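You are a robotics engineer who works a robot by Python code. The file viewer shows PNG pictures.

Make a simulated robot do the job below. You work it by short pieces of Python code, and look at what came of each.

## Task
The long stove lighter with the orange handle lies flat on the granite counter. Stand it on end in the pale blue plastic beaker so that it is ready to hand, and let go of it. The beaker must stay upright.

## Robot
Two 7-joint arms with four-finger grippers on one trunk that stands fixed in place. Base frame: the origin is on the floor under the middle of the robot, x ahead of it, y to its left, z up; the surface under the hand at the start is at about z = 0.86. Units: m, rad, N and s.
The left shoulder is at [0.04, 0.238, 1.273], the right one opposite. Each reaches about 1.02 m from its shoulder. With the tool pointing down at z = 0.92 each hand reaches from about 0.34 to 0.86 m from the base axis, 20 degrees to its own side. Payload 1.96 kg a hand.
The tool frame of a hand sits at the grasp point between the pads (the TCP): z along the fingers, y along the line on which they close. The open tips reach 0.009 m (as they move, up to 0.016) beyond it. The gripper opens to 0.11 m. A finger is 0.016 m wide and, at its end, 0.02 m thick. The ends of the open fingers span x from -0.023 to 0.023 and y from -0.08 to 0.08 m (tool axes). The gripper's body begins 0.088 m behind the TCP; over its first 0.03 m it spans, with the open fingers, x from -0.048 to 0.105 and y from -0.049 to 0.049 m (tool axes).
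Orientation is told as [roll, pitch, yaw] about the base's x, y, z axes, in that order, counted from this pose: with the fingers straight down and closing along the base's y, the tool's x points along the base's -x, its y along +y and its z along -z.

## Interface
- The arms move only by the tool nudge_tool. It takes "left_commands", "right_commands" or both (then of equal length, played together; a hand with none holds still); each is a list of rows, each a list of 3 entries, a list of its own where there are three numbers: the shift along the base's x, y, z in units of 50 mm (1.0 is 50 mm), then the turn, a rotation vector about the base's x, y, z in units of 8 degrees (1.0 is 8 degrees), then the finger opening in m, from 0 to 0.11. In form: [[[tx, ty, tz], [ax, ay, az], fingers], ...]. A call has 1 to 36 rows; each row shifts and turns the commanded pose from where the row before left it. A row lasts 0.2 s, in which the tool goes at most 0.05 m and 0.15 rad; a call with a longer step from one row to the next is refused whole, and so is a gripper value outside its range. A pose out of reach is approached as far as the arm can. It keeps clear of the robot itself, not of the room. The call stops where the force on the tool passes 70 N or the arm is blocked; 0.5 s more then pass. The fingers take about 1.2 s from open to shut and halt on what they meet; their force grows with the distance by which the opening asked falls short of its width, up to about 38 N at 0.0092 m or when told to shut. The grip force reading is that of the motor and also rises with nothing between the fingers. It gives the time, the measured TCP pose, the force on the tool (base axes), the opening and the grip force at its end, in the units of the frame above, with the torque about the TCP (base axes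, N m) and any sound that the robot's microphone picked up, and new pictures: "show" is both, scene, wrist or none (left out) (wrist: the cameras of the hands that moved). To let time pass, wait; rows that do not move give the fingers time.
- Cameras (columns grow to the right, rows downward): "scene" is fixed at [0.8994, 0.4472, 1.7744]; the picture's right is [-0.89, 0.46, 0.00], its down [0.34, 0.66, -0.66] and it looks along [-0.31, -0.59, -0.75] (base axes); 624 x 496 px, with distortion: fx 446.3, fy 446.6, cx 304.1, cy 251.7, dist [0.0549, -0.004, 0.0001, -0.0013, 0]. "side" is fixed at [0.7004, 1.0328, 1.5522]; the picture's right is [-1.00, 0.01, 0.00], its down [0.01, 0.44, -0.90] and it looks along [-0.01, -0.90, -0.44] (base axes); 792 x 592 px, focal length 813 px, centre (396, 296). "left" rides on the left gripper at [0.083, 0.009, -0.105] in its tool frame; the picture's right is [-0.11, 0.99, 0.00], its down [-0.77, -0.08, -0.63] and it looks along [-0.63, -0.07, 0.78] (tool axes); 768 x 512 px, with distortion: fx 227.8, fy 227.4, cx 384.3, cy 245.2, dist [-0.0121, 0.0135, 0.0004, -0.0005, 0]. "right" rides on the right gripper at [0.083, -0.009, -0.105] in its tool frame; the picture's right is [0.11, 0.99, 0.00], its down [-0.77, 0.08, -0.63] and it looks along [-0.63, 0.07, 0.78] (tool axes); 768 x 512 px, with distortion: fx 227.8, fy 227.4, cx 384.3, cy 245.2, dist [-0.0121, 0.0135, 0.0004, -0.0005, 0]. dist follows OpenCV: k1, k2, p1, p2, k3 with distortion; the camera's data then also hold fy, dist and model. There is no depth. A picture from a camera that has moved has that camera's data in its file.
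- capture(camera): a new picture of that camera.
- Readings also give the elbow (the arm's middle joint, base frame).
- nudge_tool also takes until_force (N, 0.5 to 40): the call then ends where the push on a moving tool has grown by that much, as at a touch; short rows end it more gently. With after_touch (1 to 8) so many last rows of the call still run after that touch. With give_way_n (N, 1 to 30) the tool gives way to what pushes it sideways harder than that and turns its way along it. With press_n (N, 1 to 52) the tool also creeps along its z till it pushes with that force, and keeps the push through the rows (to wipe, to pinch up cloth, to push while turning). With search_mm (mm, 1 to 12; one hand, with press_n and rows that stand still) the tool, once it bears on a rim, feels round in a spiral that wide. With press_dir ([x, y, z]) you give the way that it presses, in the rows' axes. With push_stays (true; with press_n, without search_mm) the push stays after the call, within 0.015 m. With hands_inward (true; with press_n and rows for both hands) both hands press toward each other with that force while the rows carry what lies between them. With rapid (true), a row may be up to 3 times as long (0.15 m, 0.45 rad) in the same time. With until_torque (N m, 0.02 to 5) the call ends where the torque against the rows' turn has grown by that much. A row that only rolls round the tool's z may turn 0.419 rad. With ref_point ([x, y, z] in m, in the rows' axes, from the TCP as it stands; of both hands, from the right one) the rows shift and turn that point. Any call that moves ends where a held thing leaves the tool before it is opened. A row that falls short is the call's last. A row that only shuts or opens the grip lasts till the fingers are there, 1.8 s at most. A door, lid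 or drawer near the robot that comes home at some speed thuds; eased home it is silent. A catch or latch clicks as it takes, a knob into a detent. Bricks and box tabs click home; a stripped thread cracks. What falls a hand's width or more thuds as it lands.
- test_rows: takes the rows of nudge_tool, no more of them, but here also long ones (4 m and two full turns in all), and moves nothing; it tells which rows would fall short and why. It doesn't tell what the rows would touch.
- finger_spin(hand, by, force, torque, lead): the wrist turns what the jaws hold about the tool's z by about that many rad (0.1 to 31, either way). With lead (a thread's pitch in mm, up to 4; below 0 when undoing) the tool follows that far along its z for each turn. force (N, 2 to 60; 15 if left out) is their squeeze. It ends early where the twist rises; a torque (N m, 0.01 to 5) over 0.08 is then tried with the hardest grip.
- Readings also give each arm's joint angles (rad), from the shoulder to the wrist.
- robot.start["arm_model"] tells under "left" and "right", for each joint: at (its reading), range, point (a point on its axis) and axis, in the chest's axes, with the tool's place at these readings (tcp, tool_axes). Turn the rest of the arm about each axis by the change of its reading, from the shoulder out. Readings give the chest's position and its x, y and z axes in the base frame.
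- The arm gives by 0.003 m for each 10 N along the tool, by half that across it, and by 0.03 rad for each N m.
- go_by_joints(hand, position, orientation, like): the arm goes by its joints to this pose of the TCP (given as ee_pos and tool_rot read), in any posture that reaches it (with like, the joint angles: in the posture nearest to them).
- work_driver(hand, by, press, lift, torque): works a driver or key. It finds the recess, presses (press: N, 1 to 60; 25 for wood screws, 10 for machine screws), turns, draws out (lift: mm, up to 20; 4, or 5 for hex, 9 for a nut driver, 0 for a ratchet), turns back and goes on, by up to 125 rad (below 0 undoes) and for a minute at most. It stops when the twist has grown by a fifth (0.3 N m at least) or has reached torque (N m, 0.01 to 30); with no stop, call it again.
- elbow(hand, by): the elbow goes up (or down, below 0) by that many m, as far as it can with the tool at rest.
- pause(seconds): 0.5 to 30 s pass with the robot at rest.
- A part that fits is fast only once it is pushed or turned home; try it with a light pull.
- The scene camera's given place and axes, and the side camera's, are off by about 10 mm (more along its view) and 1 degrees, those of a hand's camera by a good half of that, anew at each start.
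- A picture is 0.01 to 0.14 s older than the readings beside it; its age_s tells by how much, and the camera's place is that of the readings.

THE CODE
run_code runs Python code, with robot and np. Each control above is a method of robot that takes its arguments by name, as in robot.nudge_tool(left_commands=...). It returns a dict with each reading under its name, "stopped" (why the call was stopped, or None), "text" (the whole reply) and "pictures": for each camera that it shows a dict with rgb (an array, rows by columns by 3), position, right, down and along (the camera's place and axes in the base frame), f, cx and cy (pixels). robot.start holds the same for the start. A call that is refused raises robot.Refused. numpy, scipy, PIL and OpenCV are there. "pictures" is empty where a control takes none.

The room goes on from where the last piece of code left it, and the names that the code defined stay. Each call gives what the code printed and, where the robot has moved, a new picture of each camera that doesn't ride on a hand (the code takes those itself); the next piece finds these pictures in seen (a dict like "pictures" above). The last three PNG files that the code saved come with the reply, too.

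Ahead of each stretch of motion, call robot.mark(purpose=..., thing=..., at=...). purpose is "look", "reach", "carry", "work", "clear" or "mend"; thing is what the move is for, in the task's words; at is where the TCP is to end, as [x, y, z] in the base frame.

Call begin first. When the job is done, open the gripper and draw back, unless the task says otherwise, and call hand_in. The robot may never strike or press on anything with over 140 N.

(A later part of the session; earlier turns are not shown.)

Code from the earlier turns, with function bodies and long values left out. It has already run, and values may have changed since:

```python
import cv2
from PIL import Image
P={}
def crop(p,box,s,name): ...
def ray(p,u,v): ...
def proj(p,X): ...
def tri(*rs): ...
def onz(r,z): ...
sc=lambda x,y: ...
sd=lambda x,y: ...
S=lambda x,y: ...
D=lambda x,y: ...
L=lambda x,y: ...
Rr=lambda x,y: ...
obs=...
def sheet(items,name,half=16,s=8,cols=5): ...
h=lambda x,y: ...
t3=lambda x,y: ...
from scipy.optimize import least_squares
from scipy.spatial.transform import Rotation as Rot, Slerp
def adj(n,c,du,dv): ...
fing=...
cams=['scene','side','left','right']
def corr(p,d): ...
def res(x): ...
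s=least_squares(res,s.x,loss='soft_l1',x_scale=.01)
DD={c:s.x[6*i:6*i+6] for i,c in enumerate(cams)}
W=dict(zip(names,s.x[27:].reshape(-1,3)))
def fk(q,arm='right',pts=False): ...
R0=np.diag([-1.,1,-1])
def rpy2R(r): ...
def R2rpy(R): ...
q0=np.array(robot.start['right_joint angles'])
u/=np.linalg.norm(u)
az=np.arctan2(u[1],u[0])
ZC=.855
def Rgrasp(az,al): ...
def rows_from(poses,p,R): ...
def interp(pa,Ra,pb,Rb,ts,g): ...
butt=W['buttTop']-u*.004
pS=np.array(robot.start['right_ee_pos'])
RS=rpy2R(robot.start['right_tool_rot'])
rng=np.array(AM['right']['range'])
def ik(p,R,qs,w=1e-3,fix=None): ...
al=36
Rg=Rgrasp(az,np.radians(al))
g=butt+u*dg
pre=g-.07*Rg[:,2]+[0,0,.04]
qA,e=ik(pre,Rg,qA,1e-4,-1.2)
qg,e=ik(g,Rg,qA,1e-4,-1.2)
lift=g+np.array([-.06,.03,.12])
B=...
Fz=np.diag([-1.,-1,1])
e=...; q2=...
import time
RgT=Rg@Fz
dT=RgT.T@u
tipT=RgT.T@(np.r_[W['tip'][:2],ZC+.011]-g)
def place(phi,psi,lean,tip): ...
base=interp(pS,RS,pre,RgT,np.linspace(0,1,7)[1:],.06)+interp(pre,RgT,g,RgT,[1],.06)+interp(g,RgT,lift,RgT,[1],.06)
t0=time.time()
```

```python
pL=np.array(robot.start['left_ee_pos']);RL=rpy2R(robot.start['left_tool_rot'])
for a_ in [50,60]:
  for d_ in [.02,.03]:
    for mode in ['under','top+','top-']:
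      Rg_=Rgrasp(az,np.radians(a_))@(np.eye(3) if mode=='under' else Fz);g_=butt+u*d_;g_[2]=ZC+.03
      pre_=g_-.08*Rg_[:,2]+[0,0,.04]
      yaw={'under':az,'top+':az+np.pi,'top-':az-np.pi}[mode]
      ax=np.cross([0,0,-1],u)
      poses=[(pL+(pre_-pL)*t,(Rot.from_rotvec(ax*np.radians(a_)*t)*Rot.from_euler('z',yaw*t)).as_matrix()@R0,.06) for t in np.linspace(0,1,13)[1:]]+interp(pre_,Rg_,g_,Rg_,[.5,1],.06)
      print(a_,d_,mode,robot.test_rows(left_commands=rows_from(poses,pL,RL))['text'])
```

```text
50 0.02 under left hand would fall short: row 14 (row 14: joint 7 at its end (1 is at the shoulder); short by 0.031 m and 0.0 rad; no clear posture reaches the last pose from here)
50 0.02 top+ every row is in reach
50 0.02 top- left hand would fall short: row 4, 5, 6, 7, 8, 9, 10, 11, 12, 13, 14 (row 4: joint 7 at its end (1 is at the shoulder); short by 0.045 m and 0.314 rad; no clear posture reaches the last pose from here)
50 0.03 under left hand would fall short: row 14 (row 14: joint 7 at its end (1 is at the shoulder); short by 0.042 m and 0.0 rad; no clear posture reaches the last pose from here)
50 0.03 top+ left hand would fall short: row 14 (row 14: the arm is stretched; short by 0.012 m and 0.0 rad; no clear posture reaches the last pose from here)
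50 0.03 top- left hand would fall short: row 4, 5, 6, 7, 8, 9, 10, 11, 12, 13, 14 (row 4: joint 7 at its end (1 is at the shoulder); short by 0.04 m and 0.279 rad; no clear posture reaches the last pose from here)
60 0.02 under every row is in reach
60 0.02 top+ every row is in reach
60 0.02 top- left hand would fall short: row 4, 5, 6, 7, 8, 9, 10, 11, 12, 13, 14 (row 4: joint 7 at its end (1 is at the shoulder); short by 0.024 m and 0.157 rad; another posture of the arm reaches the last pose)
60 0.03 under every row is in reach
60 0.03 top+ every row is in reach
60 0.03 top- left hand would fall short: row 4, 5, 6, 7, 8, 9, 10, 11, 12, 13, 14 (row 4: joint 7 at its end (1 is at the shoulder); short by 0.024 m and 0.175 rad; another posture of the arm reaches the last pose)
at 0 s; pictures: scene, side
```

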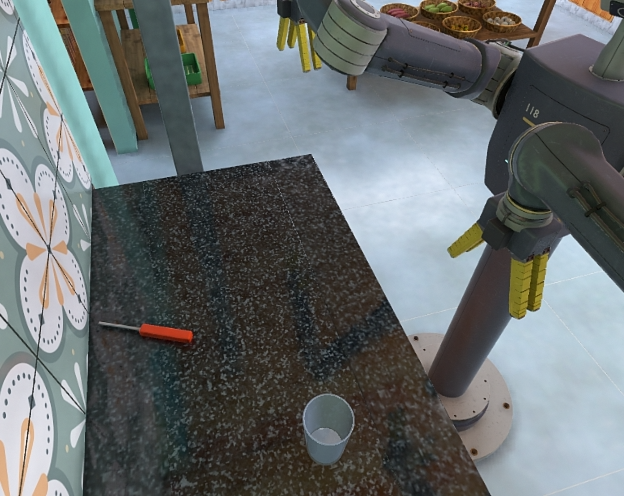

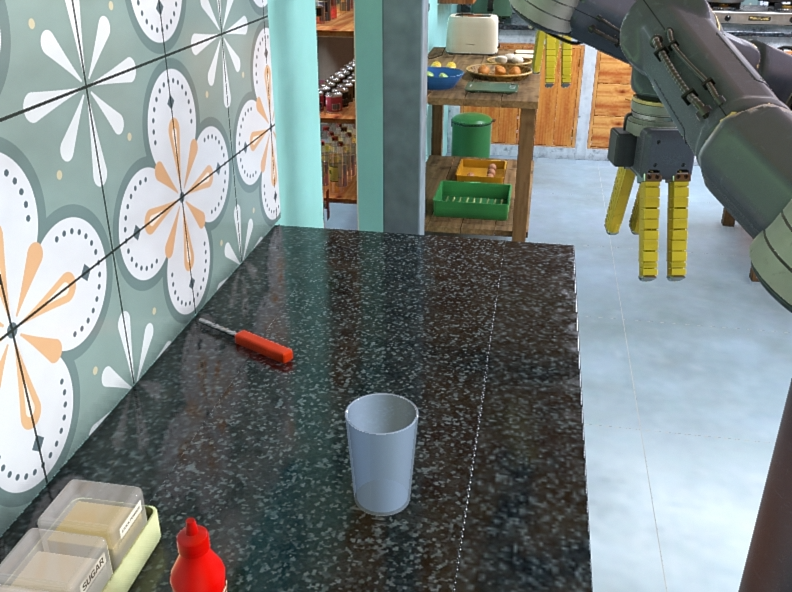

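```python
al=60;dg=.022
Rg=Rgrasp(az,np.radians(al))@Fz;g=butt+u*dg;g[2]=ZC+.031
pre=g-.06*Rg[:,2]+[0,0,.025]
tipT=Rg.T@(np.r_[W['tip'][:2],ZC+.011]-g);print(tipT)
def trap(n,k):
    v=np.minimum(1,np.minimum((np.arange(n)+.6)/k,(n-np.arange(n)-.4)/k));return np.cumsum(v)/v.sum()
phi=np.degrees(az)+180
pp,Rp_=place(phi,0,10,(-.005,1.01));pf,Rf=place(phi,0,24,(-.03,ZC+.004))
print(pp,pf)
lift=g-u*.05+[0,0,.10]
poses=interp(pL,RL,pre,Rg,np.linspace(0,1,13)[1:],.06)+interp(pre,Rg,g,Rg,[.5,1],.06)+interp(g,Rg,lift,Rg,[.5,1],.06)+interp(lift,Rg,pp,Rp_,np.linspace(0,1,9)[1:],.06)+interp(pp,Rp_,pf,Rf,[.33,.67,1],.06)+[(pf-.12*Rf[:,2],Rf,.06)]
print(robot.test_rows(left_commands=rows_from(poses,pL,RL))['text'])
for p_,R_,_ in poses[:14]: print(p_,R_[:,2],p_-.228*R_[:,2])
```

```text
[0.0846 0.     0.1866]
[0.6933 0.2017 1.2143] [0.6746 0.2166 1.0534]
every row is in reach
[0.4411 0.1583 1.1807] [-0.0259 -0.1076 -0.9939] [0.447  0.1828 1.4073]
[0.4766 0.132  1.1589] [-0.0326 -0.217  -0.9756] [0.484  0.1815 1.3814]
[0.5121 0.1057 1.1371] [-0.0187 -0.3232 -0.9462] [0.5163 0.1794 1.3528]
[0.5476 0.0794 1.1153] [ 0.0151 -0.4214 -0.9068] [0.5441 0.1755 1.3221]
[0.583  0.0531 1.0935] [ 0.0674 -0.5071 -0.8592] [0.5677 0.1687 1.2895]
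[0.6185 0.0268 1.0717] [ 0.1357 -0.5765 -0.8058] [0.5876 0.1582 1.2555]
[0.654  0.0005 1.05  ] [ 0.2169 -0.6264 -0.7487] [0.6046 0.1433 1.2207]
[ 0.6895 -0.0258  1.0282] [ 0.3073 -0.6545 -0.6907] [0.6194 0.1234 1.1857]
[ 0.725  -0.0521  1.0064] [ 0.403  -0.6597 -0.6344] [0.6331 0.0983 1.151 ]
[ 0.7605 -0.0784  0.9846] [ 0.4994 -0.6415 -0.5823] [0.6466 0.0679 1.1174]
[ 0.796  -0.1047  0.9628] [ 0.5922 -0.6009 -0.5368] [0.6609 0.0323 1.0852]
[ 0.8315 -0.131   0.941 ] [ 0.6773 -0.5397 -0.5   ] [ 0.677  -0.0079  1.055 ]
[ 0.8518 -0.1472  0.9135] [ 0.6773 -0.5397 -0.5   ] [ 0.6974 -0.0241  1.0275]
[ 0.8721 -0.1634  0.886 ] [ 0.6773 -0.5397 -0.5   ] [ 0.7177 -0.0403  1.    ]
at 0 s; pictures: scene, side
```

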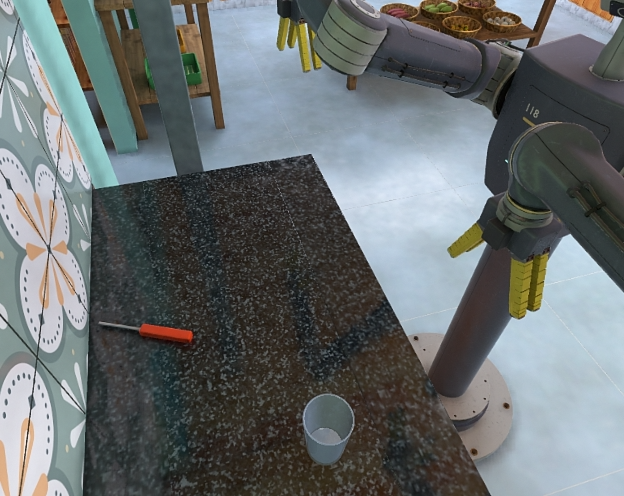

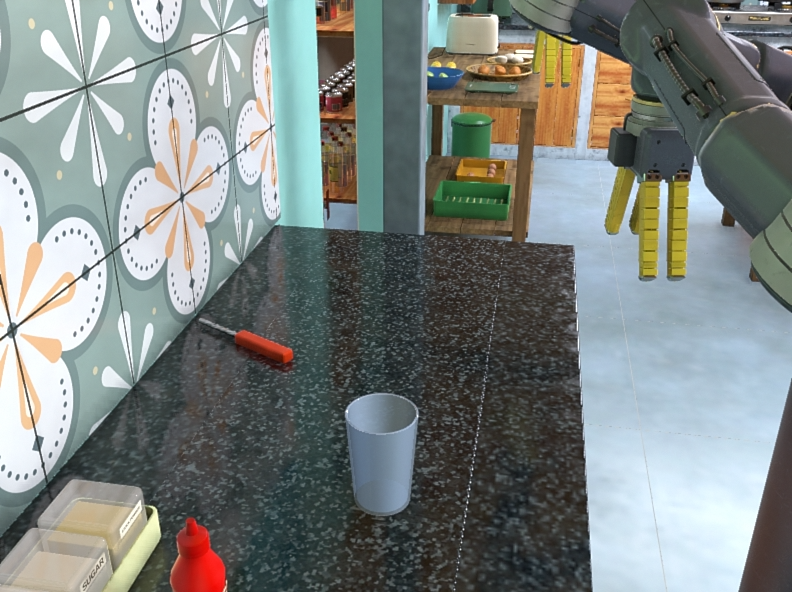

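```python
ts=trap(24,4)
poses=[(p_,R_,.11-.05*min(1,t*1.3)) for (p_,R_,_),t in zip(interp(pL,RL,pre,Rg,ts,0),ts)]
rows=rows_from(poses,pL,RL)
t=robot.test_rows(left_commands=rows)['text'];print(t)
assert 'every row' in t
robot.mark(purpose='reach',thing='stove lighter',at=[float(x) for x in pre])
r=robot.nudge_tool(left_commands=rows,show='wrist');print(r['text'])
cmd=(pre.copy(),Rg.copy())
def snap():
    o={}
    for c in ['scene','side','left','right']:
        o[c]=robot.capture(camera=c)['pictures'][c]
    return o
r1=r;P1=snap();crop(P1['left'],(0,0,768,512),2,'l.png')
```

```text
every row is in reach
time: 5.3
left_ee_pos: [0.8338, -0.1299, 0.9429]
left_tool_rot: [-0.002, 1.05, 2.462]
left_wrist_force: [0.1, -0.5, 0.2]
left_wrist_torque: [0.01, 0.0, -0.01]
left_gripper_width: 0.0608
left_finger_force: 2.3
left_joint angles: [0.89, -0.059, -0.724, 1.035, -2.817, 0.841, -0.248]
left_elbow: [0.3974, 0.1886, 1.0125]
right_ee_pos: [0.3748, -0.5496, 1.2571]
right_tool_rot: [-0.002, -0.001, 0.001]
right_wrist_force: [-1.0, -0.5, 0.0]
right_wrist_torque: [-0.01, -0.02, -0.04]
right_gripper_width: 0.1097
right_finger_force: 0.1
right_joint angles: [1.943, -0.124, 1.361, 1.946, 0.45, 2.039, 0.576]
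right_elbow: [0.4494, -0.2163, 1.4422]
left joints allow a turn about the tool's z of: [4.538, -3.316]
chest position: [-0.0008, -0.0002, 1.2739]
chest axes: [[1.0, 0.0, 0.0], [0.0, 1.0, 0.0], [0.0, 0.0, 1.0]]
at 5 s; pictures: scene, side, l.png
```

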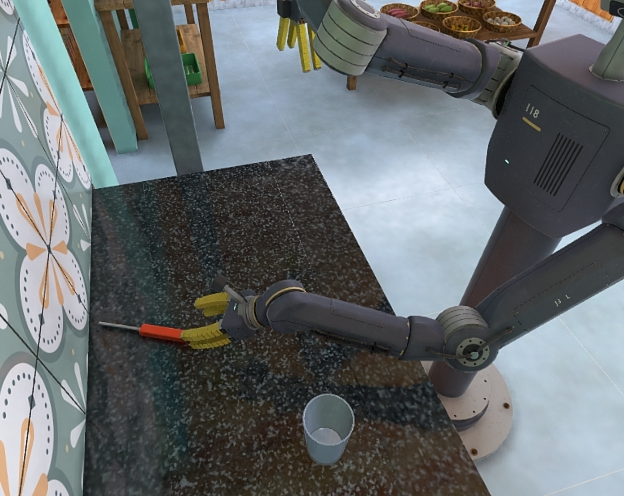

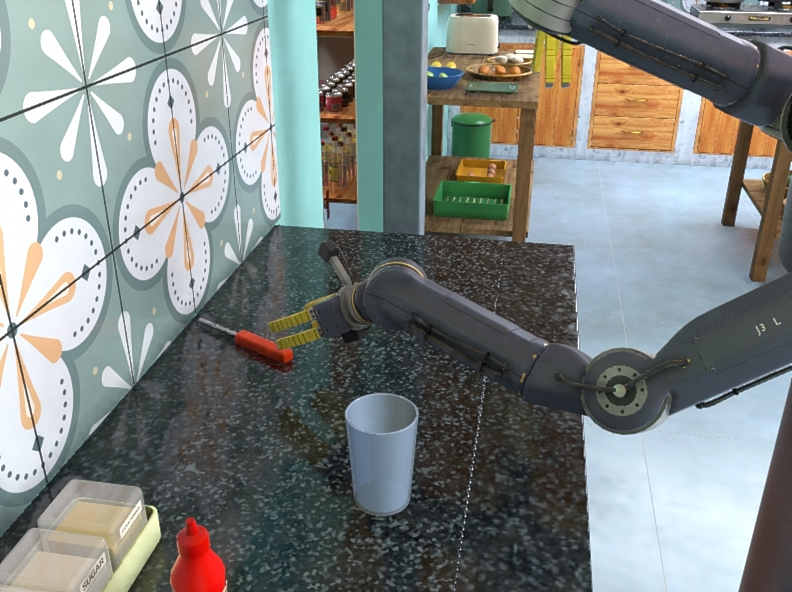

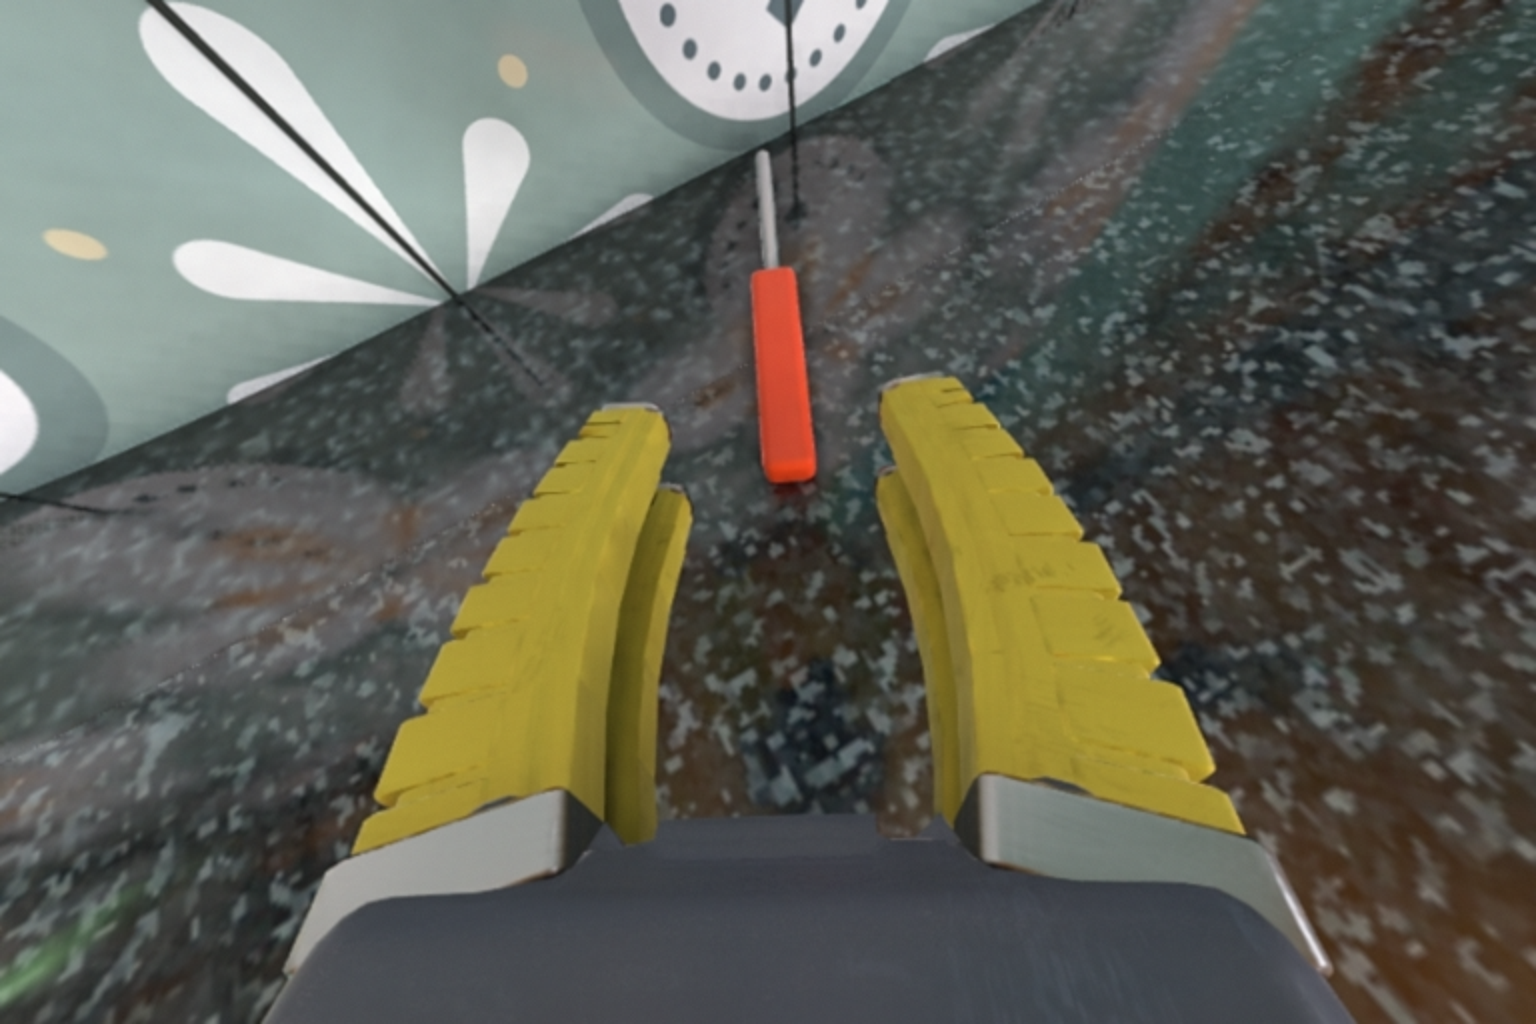

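```python
crop(P1['left'],(320,0,460,270),6,'a.png')
a=crop(P1['side'],(190,290,370,390),8,'b.png')
b=crop(P1['scene'],(90,270,270,360),8,'b.png')
im=Image.new('RGB',(1440,1520));im.paste(a,(0,0));im.paste(b,(0,800));im.save('b.png')
P['left1']=P1['left']
obs['tlA']['left1']=h(793,128);obs['tlM']['left1']=h(456,295);obs['diaA']['left1']=h(787,6);obs['tip']['left1']=h(762,154)
sheet([(n,P['left1'],obs[n]['left1']) for n in ['tlA','tlM','diaA','tip']]+[('refl',P['left1'],h(796,210))],'c.png')
Ql=corr(P1['left'],DD['left'])
for n in ['tlA','tlM','diaA','tip']: print(n,proj(Ql,W[n]),obs[n]['left1'])
print({a:b for a,b in P1['left'].items() if a!='rgb'})
```

```text
tlA [[397.7165  68.4643]] (396.0, 63.5)
tlM [[232.4933 150.9222]] (227.5, 147.0)
diaA [[394.6812   5.6226]] (393.0, 2.5)
tip [[381.4247  79.9794]] (380.5, 76.5)
{'position': array([ 0.7889, -0.1054,  1.0661]), 'right': array([-0.6639, -0.742 , -0.0931]), 'down': array([-0.6734,  0.6473, -0.3571]), 'along': array([ 0.3252, -0.1744, -0.9294]), 'f': 227.8, 'cx': 384.3, 'cy': 245.2, 'fy': 227.4, 'dist': array([-0.0121,  0.0135,  0.0004, -0.0005,  0.    ]), 'model': 'radial', 'age_s': 0.076}
at 5 s; pictures: a.png, b.png, c.png
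```

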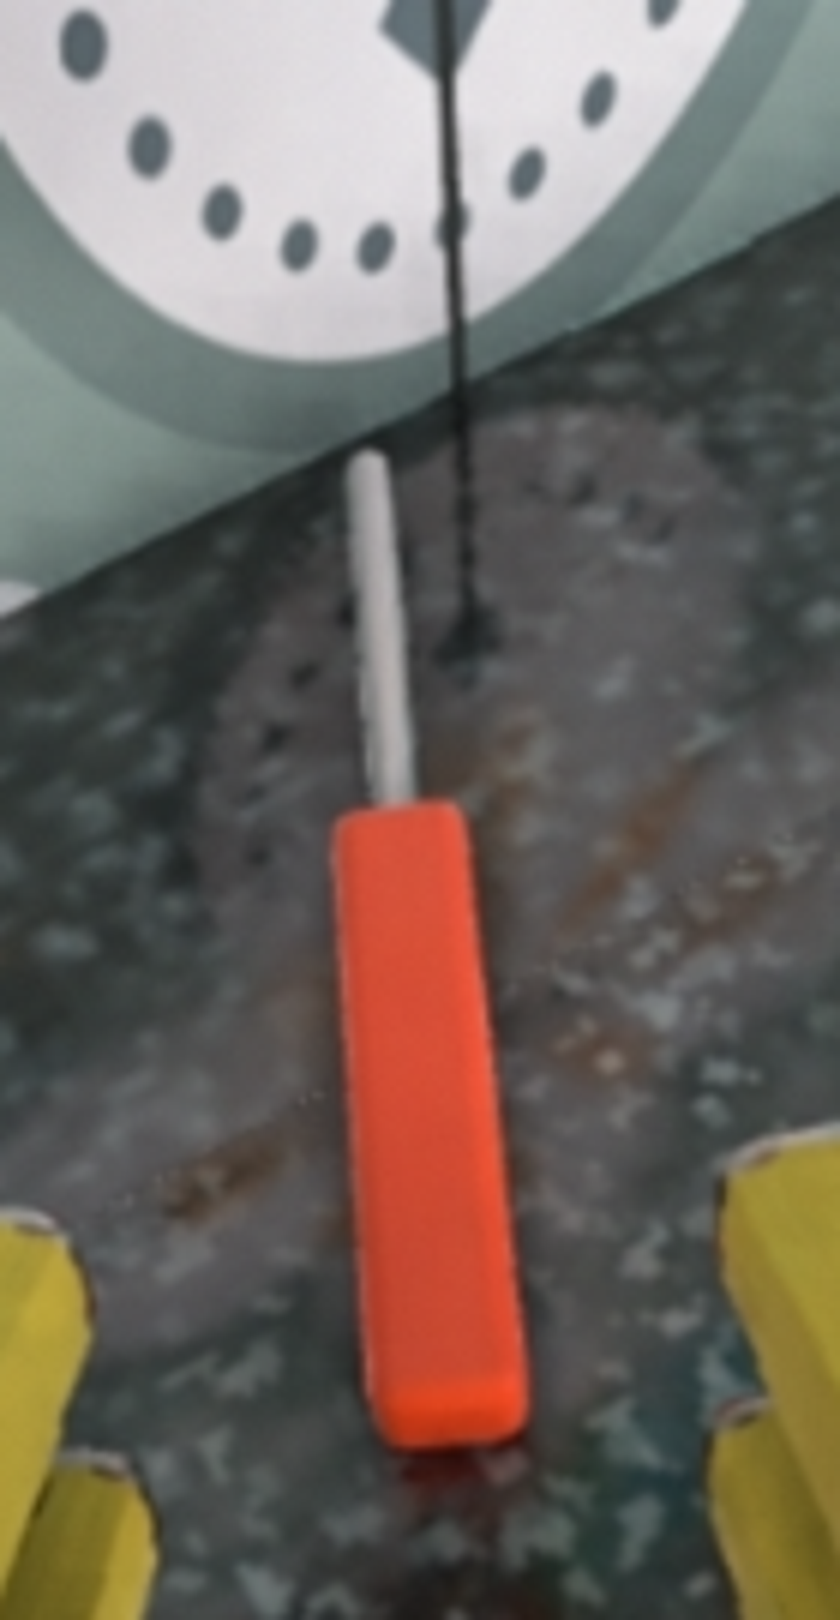

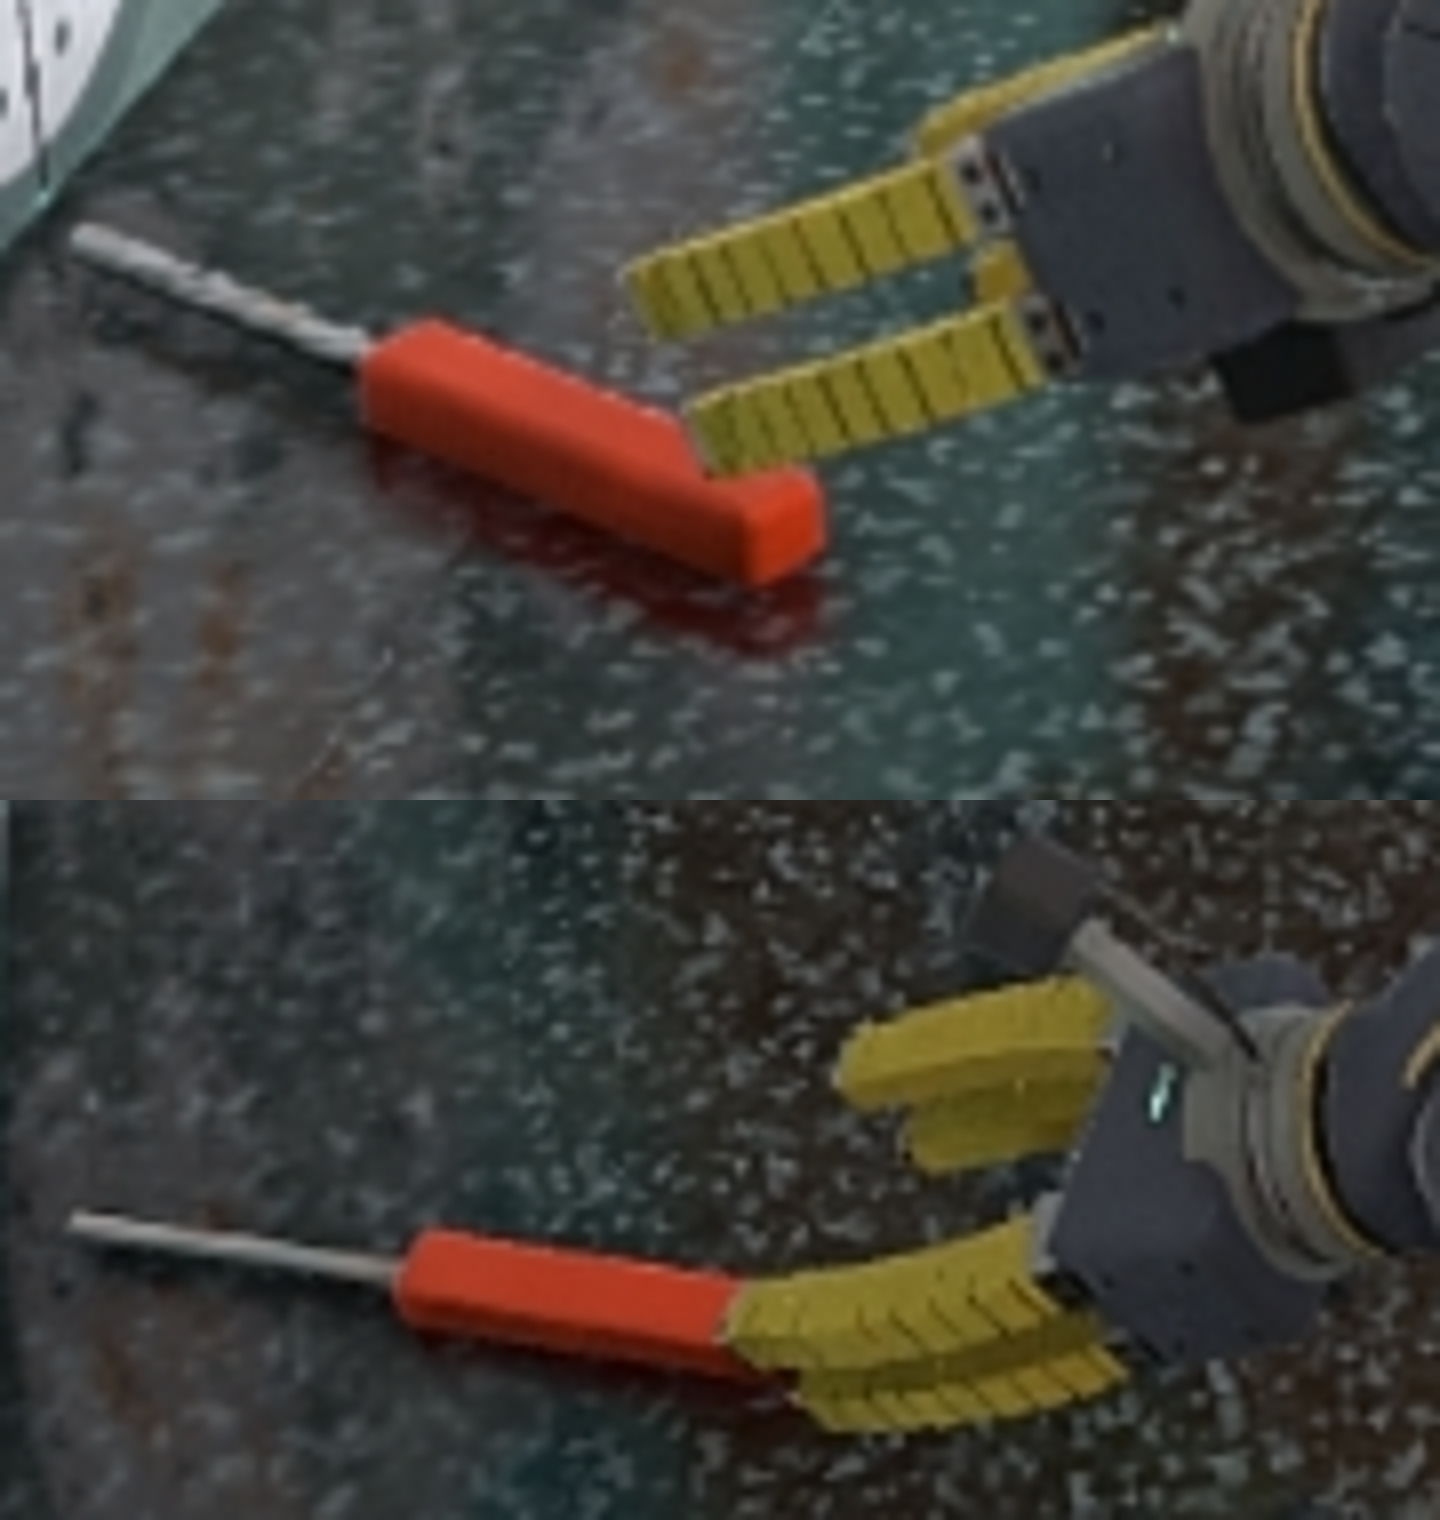

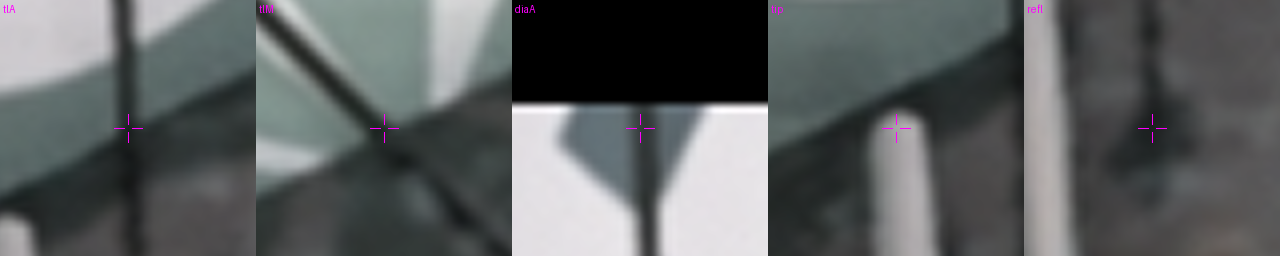

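```python
adj('tlA','left1',-.2,1.);adj('tlM','left1',-.5,.7);adj('diaA','left1',.3,-2.7)
ang=np.linspace(0,2*np.pi,24,endpoint=False);DIR=np.c_[np.cos(ang),np.sin(ang)]
def orange(p,box,thr=.55,s=6):
    im=cv2.resize(np.asarray(p['rgb'])[box[1]:box[3],box[0]:box[2]].astype(np.float32),None,fx=s,fy=s,interpolation=cv2.INTER_CUBIC)
    v=im[...,0]-.5*(im[...,1]+im[...,2]);ref=np.median(v[v>.6*v.max()]);m=(v>thr*ref).astype(np.uint8)
    c=max(cv2.findContours(m,cv2.RETR_EXTERNAL,cv2.CHAIN_APPROX_NONE)[0],key=len)[:,0]
    return (c+.5)/s-.5+box[:2]
SUP={}
for c,box in [('scene',(130,315,200,355)),('side',(225,320,305,375)),('left1',(365,125,420,250))]:
    ct=orange(P[c],box);ax=np.linalg.svd(ct-ct.mean(0))[2];dd_=DIR@ax;SUP[c]=(dd_,(ct@dd_.T).max(0))
sph=np.array([[np.cos(a)*np.cos(b),np.sin(a)*np.cos(b),np.sin(b)] for a in np.linspace(0,2*np.pi,12,endpoint=False) for b in np.linspace(-np.pi/2,np.pi/2,7)])
def boxpts(L_,w,hh,r=.004):
    c=np.array([[x,y,z] for x in(r,L_-r) for y in(-w/2+r,w/2-r) for z in(-hh/2+r,hh/2-r)])
    return (c[:,None]+r*sph[None]).reshape(-1,3)
def proj(p,X):
    Y=(np.atleast_2d(X)-p['position'])@np.array([p['right'],p['down'],p['along']]).T
    x=Y[:,0]/Y[:,2];y=Y[:,1]/Y[:,2];k1,k2,p1,p2,k3=p.get('dist',np.zeros(5));r2=x*x+y*y;f=1+k1*r2+k2*r2**2
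    return np.c_[p['f']*(x*f+2*p1*x*y+p2*(r2+2*x*x))+p['cx'],p.get('fy',p['f'])*(y*f+p1*(r2+2*y*y)+2*p2*x*y)+p['cy']]
for n in['neck','buttTop']: obs.pop(n,None)
names=list(obs)
p1=np.array(r1['left_ee_pos']);R1=rpy2R(r1['left_tool_rot'])
sd1=lambda x,y:(190+x/8-.5,290+y/8-.5);sc1=lambda x,y:(90+x/8-.5,270+(y-800)/8-.5)
f1=[('side',.015,-1,sd1(636,305),1),('side',-.015,-1,sd1(698,442),1),('scene',.02,-1,sc1(732,1315),1),('scene',.02,1,sc1(845,1055),1),('left1',.022,-1,h(630,405),3),('left1',.022,1,h(912,378),3)]
sym=[(h(670,432),h(879,403)),(h(691,512),h(877,490)),(h(566,789),h(981,774)),(h(562,866),h(985,858))]
def res2(x):
    dd=x[:24].reshape(4,6);X=x[47:].reshape(-1,3);r=[]
    Q={c:corr(P[c],dd[i]) for i,c in enumerate(cams)};Q['left1']=corr(P['left1'],dd[2])
    for i,c in enumerate(cams): r+=list(dd[i]/((1 if i<2 else .55)*np.array([.007,.007,.012,.011,.011,.011])))
    for n,Xi in zip(names,X):
        for c,uv in obs[n].items(): r+=list((proj(Q[c],Xi)[0]-uv)/(1.5 if n=='foot' else .6))
        if n in('c1','tlA','tlM','tlB','foot'): r.append((Xi[2]-x[26])/.001)
    for c,p,dx,uv in fing: r+=list((proj(Q[c],p+[dx,x[24],-x[25]])[0]-uv)/.8)
    r+=[(x[24]-.078)/.003,(x[25]-.002)/.004]
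    for c,fx,sy,uv,sg in f1: r+=list((proj(Q[c],p1+R1@[fx,sy*x[27],x[28]])[0]-uv)/sg)
    bx,by,a,L_,w,hh=x[29:35];Rb=Rot.from_euler('z',a).as_matrix();o=np.array([bx,by,x[26]+hh/2])
    pts=boxpts(L_,w,hh)@Rb.T+o
    for c,(d_,su) in SUP.items(): r+=list(((proj(Q[c],pts)@d_.T).max(0)-su)/1.)
    tl=Rb.T@(X[names.index('tip')]-o);r+=[tl[1]/.0005,tl[2]/.001]
    for (a_,b_),y in zip(sym,x[35:47].reshape(4,3)):
        r+=list((proj(Q['left1'],p1+R1@(y*[1,-1,1]))[0]-a_)/[.6,2]);r+=list((proj(Q['left1'],p1+R1@y)[0]-b_)/[.6,2])
    r+=[(x[36]-.0304)/.001,(x[39]-.0304)/.001,(x[41]-.023)/.002,(x[44]-.023)/.002]
    return np.array(r)
x0=np.r_[s.x[:27],.04,.013,butt[0],butt[1],az,.125,.026,.022,.02,.03,.005,-.01,.03,.005,.023,.03,-.08,.023,.03,-.09,np.array([W[n] for n in names]).ravel()]
s2=least_squares(res2,x0,loss='soft_l1',x_scale=.01)
x=s2.x;DD={c:x[6*i:6*i+6] for i,c in enumerate(cams)};e=np.sqrt(np.diag(np.linalg.inv(s2.jac.T@s2.jac)))
print(DD,s2.cost);print(x[24:35],e[24:35]);print(x[35:47])
W.update(dict(zip(names,x[47:].reshape(-1,3))));print(W['tip'],W['rim'],W['foot'],np.degrees(x[31]))
print(np.round(s2.fun[np.abs(s2.fun)>1.5],1),np.where(np.abs(s2.fun)>1.5))
```

```text
{'scene': array([ 0.0029,  0.0031,  0.0122,  0.0082,  0.0175, -0.0028]), 'side': array([-0.0006, -0.0023,  0.0034,  0.0058,  0.0065,  0.0008]), 'left': array([-0.0023, -0.0002, -0.0015, -0.0143, -0.0021, -0.0012]), 'right': array([ 0.0074,  0.0004, -0.0008, -0.0066,  0.0028, -0.0063])} 30.46686938225675
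[ 0.077  -0.0009  0.8621  0.0424  0.0143  0.8551 -0.1504 -0.6617  0.1175
  0.0222  0.0204] [0.0018 0.002  0.002  0.0012 0.0028 0.0015 0.0012 0.0043 0.0013 0.0008
 0.0012]
[ 0.0151  0.0306  0.0095 -0.0159  0.0309  0.0075  0.0233  0.0244 -0.0869
  0.023   0.0223 -0.0942]
[ 1.0304 -0.2867  0.8726] [0.7014 0.1955 0.9901] [0.7017 0.1968 0.8618] -37.91058343868378
[ 1.6 -2.4  1.9  2.3  2.6  2.2] (array([  4,  15,  18,  55, 172, 173]),)
at 5 s; pictures: none, as the robot has not moved
```

```python
ZC=.861;az=x[31];u=np.array([np.cos(az),np.sin(az),0]);butt=np.array([x[29],x[30],ZC+.0105])
Rg=Rgrasp(az,np.radians(60))@Fz;g=butt+u*.025;g[2]=ZC+.032
def cur(r): return np.array(r['left_ee_pos']),rpy2R(r['left_tool_rot'])
p,R=cur(r1)
poses=interp(p,R,g,Rg,trap(7,3),.06)
lift=g-u*.05+[0,0,.10]
tipT=Rg.T@(W['tip']-g);phi=np.degrees(az)+180
pp,Rp_=place(phi,0,10,(-.005,1.02));pf,Rf=place(phi,0,24,(-.03,ZC+.004))
allp=poses+interp(g,Rg,lift,Rg,[.5,1],.06)+interp(lift,Rg,pp,Rp_,np.linspace(0,1,9)[1:],.06)+interp(pp,Rp_,pf,Rf,[.33,.67,1],.06)+[(pf-.12*Rf[:,2],Rf,.06)]
t=robot.test_rows(left_commands=rows_from(allp,p,R))['text'];print(t,g,R2rpy(Rg))
assert 'every row' in t
robot.mark(purpose='reach',thing='stove lighter',at=[float(v) for v in g])
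r2=robot.nudge_tool(left_commands=rows_from(poses,p,R));print(r2['text'])
P2=snap();crop(P2['left'],(234,0,534,330),4,'l.png')
a=crop(P2['side'],(190,290,370,390),8,'b.png')
b=crop(P2['scene'],(90,285,270,375),8,'b.png')
im=Image.new('RGB',(1440,1520));im.paste(a,(0,0));im.paste(b,(0,800));im.save('b.png')
```

```text
every row is in reach [ 0.8748 -0.1657  0.893 ] [0.     1.0472 2.4799]
time: 7.1
left_ee_pos: [0.8728, -0.1661, 0.8935]
left_tool_rot: [-0.001, 1.05, 2.479]
left_wrist_force: [-0.3, -0.4, -0.2]
left_wrist_torque: [0.03, 0.0, 0.03]
left_gripper_width: 0.0608
left_finger_force: 2.6
left_joint angles: [1.045, -0.227, -0.798, 0.464, -2.428, 0.469, -0.415]
left_elbow: [0.4205, 0.1141, 1.0805]
right_ee_pos: [0.3747, -0.5498, 1.2571]
right_tool_rot: [-0.002, -0.001, 0.001]
right_wrist_force: [0.3, 0.1, 0.4]
right_wrist_torque: [0.05, 0.02, -0.02]
right_gripper_width: 0.1097
right_finger_force: 0.2
right_joint angles: [1.943, -0.124, 1.361, 1.946, 0.45, 2.039, 0.576]
right_elbow: [0.4494, -0.2163, 1.4422]
left joints allow a turn about the tool's z of: [3.142, -3.665]
chest position: [-0.0008, -0.0003, 1.2739]
chest axes: [[1.0, 0.0, 0.0], [0.0, 1.0, 0.0001], [0.0, -0.0001, 1.0]]
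at 7 s; pictures: scene, side, l.png, b.png
```

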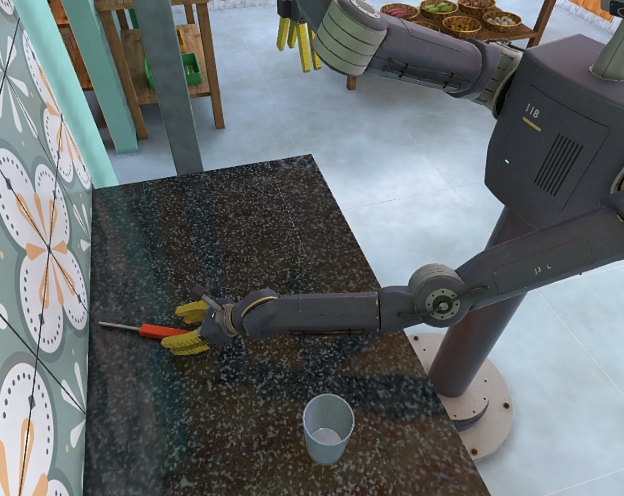

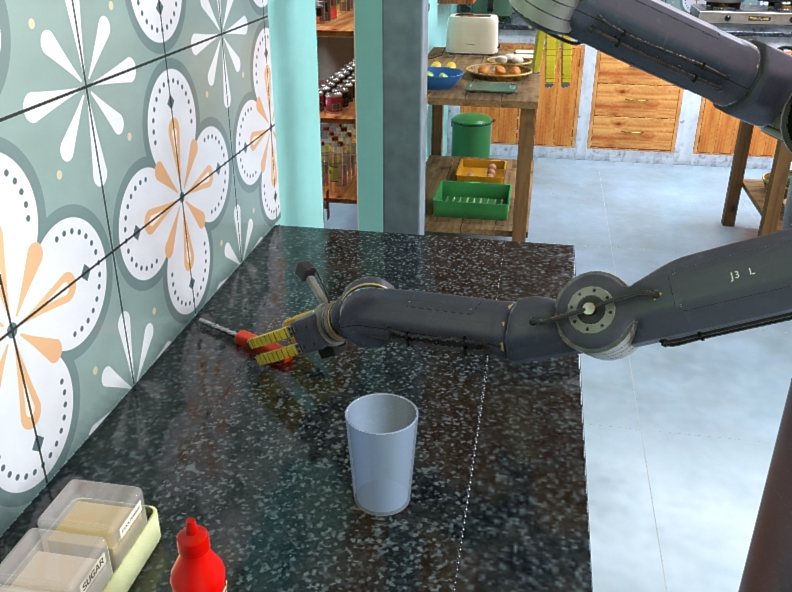

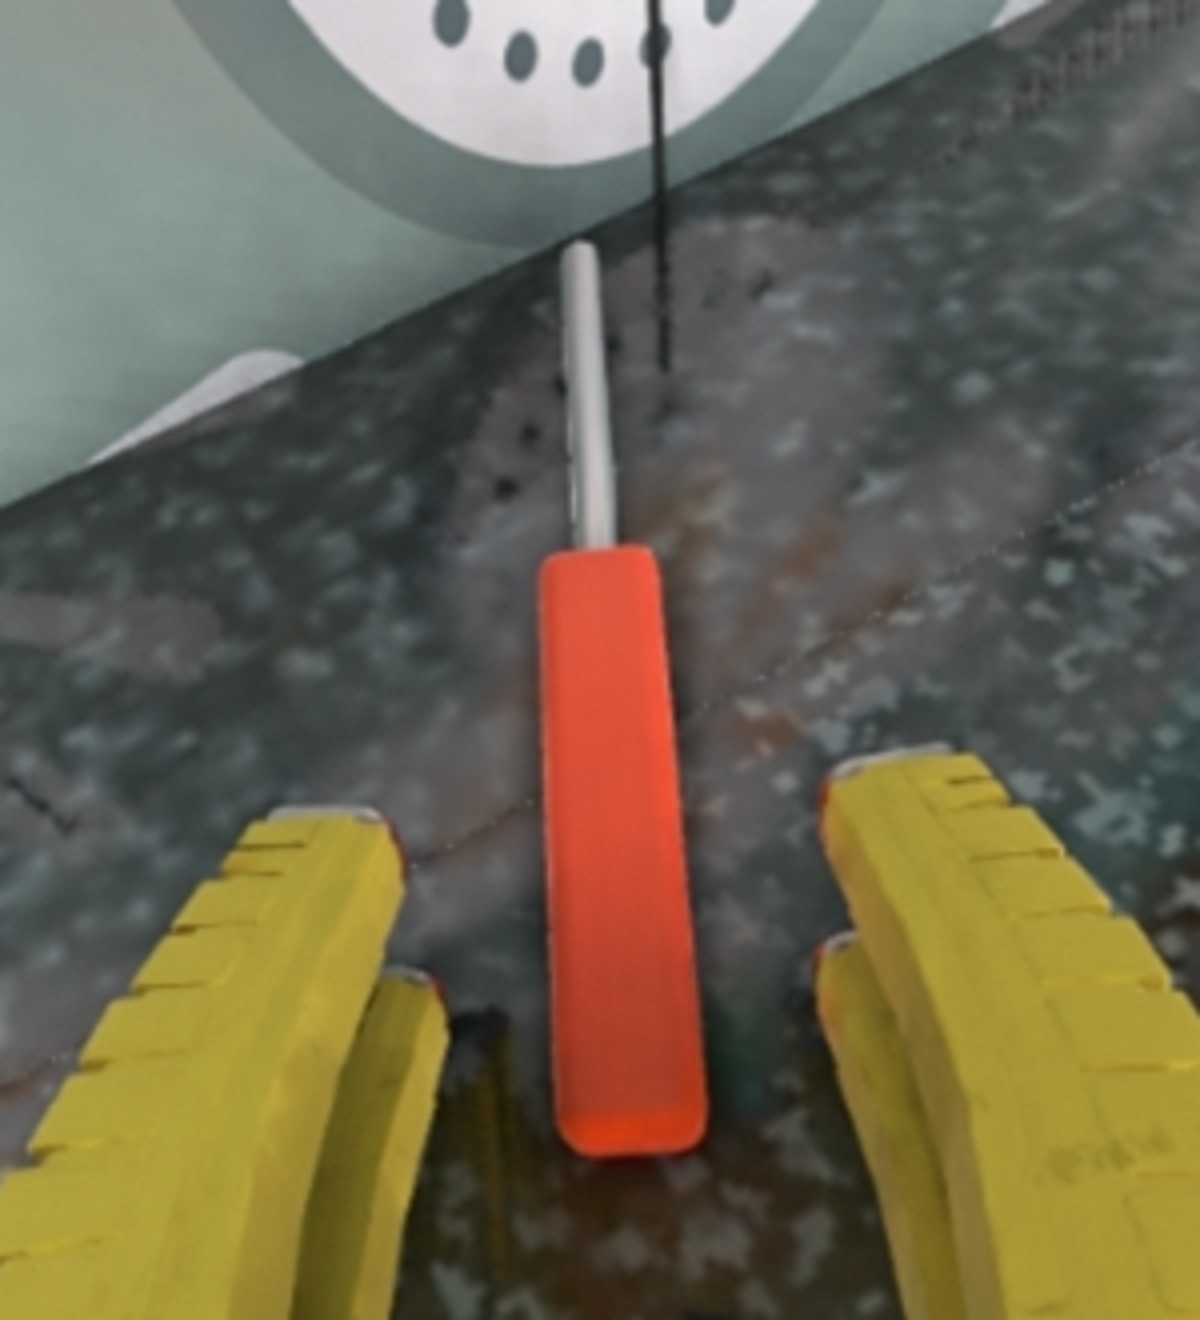

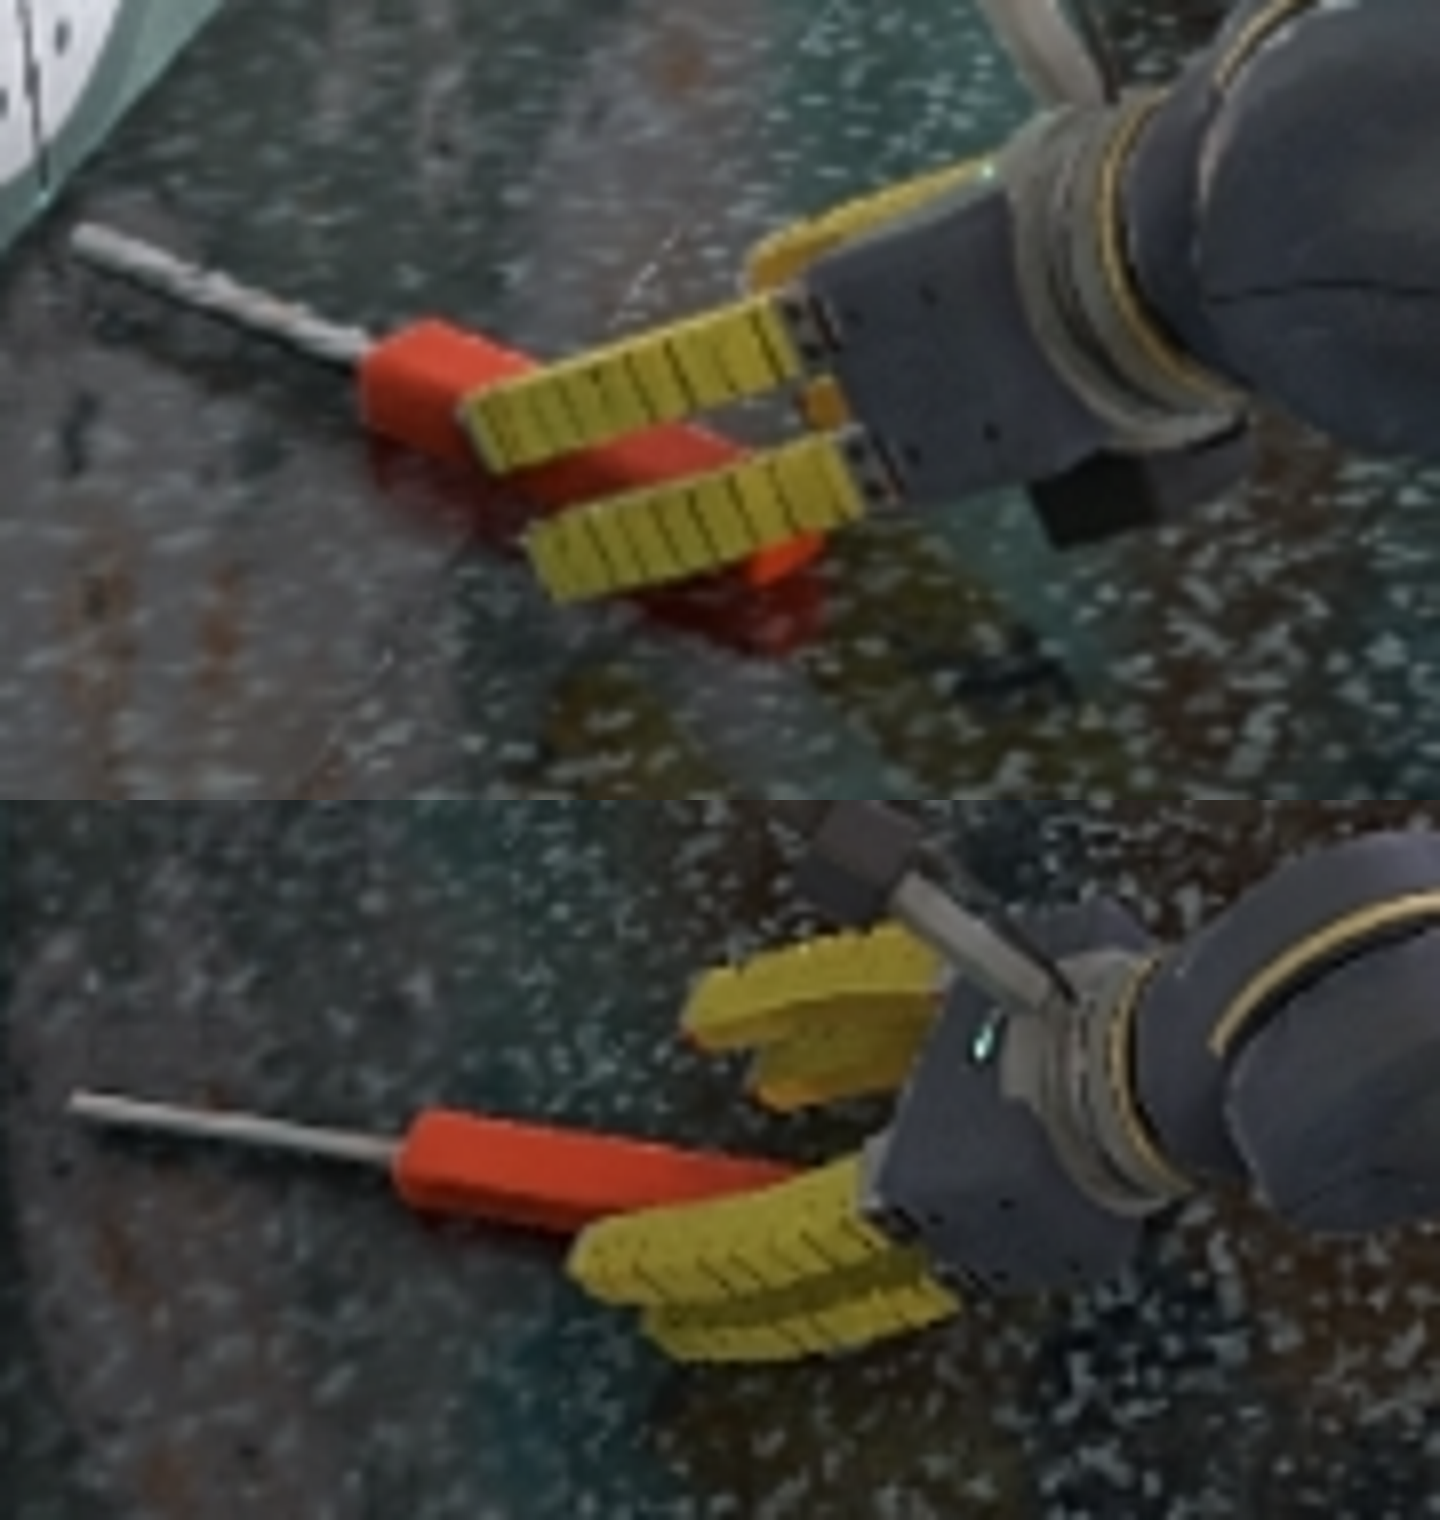

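```python
Qa=corr(P1['left'],DD['left']);Qb=corr(P2['left'],DD['left'])
def hp(p):
    g_=cv2.cvtColor(np.asarray(p['rgb']),cv2.COLOR_RGB2GRAY).astype(np.float32);return cv2.GaussianBlur(g_,(0,0),.8)-cv2.GaussianBlur(g_,(0,0),4)
Ia,Ib=hp(Qa),hp(Qb)
def samp(I,uv): return cv2.remap(I,uv[:,0].astype(np.float32)[None],uv[:,1].astype(np.float32)[None],cv2.INTER_LINEAR)[0]
for box in [(520,60,680,200),(600,220,740,400),(60,260,180,380),(420,90,500,170),(230,140,350,190)]:
    rr=[ray(Qb,a,b) for a in range(box[0],box[2],2) for b in range(box[1],box[3],2)]
    o=rr[0][0];d=np.array([k[1] for k in rr]);ub=proj(Qb,o+d);vb=samp(Ib,ub);best=[]
    for z in np.arange(.845,.875,.0005):
        X=o+d*((z-o[2])/d[:,2])[:,None];best.append((np.corrcoef(samp(Ia,proj(Qa,X)),vb)[0,1],z))
    print(box,max(best))
```

```text
(520, 60, 680, 200) (np.float64(0.6982261282037698), np.float64(0.8529999999999991))
(600, 220, 740, 400) (np.float64(0.549285991703704), np.float64(0.8579999999999985))
(60, 260, 180, 380) (np.float64(0.66718034872538), np.float64(0.862499999999998))
(420, 90, 500, 170) (np.float64(0.6364503057468189), np.float64(0.8504999999999994))
(230, 140, 350, 190) (np.float64(0.8130198277888199), np.float64(0.8639999999999979))
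at 7 s; pictures: none, as the robot has not moved
```

```python
p,R=cur(r2)
g=p+[0,0,-.005]
robot.mark(purpose='reach',thing='stove lighter',at=[float(v) for v in g])
r3=robot.nudge_tool(left_commands=[[[0,0,-.05],[0,0,0],.05],[[0,0,-.05],[0,0,0],.04],[[0,0,0],[0,0,0],0.0]],until_force=6);print(r3['text'])
P3=snap();crop(P3['left'],(234,0,534,330),4,'l.png')
a=crop(P3['side'],(190,290,370,390),8,'b.png')
b=crop(P3['scene'],(90,285,270,375),8,'b.png')
im=Image.new('RGB',(1440,1520));im.paste(a,(0,0));im.paste(b,(0,800));im.save('b.png')
```

```text
time: 8.6
left_ee_pos: [0.8737, -0.1656, 0.89]
left_tool_rot: [-0.001, 1.05, 2.479]
left_wrist_force: [0.7, -1.3, 2.7]
left_wrist_torque: [-0.04, 0.02, 0.02]
left_gripper_width: 0.0212
left_finger_force: 38.0
left_joint angles: [1.049, -0.237, -0.789, 0.433, -2.388, 0.45, -0.456]
left_elbow: [0.4204, 0.1143, 1.083]
right_ee_pos: [0.3746, -0.5495, 1.2572]
right_tool_rot: [-0.002, -0.001, 0.001]
right_wrist_force: [-0.3, -1.0, -0.4]
right_wrist_torque: [0.0, 0.02, -0.01]
right_gripper_width: 0.1097
right_finger_force: 0.1
right_joint angles: [1.943, -0.124, 1.361, 1.946, 0.449, 2.039, 0.576]
right_elbow: [0.4494, -0.2163, 1.4422]
left joints allow a turn about the tool's z of: [2.967, -2.269]
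chest position: [-0.0009, -0.0002, 1.2739]
chest axes: [[1.0, 0.0, 0.0001], [0.0, 1.0, 0.0], [-0.0001, 0.0, 1.0]]
at 9 s; pictures: scene, side, l.png, b.png
```

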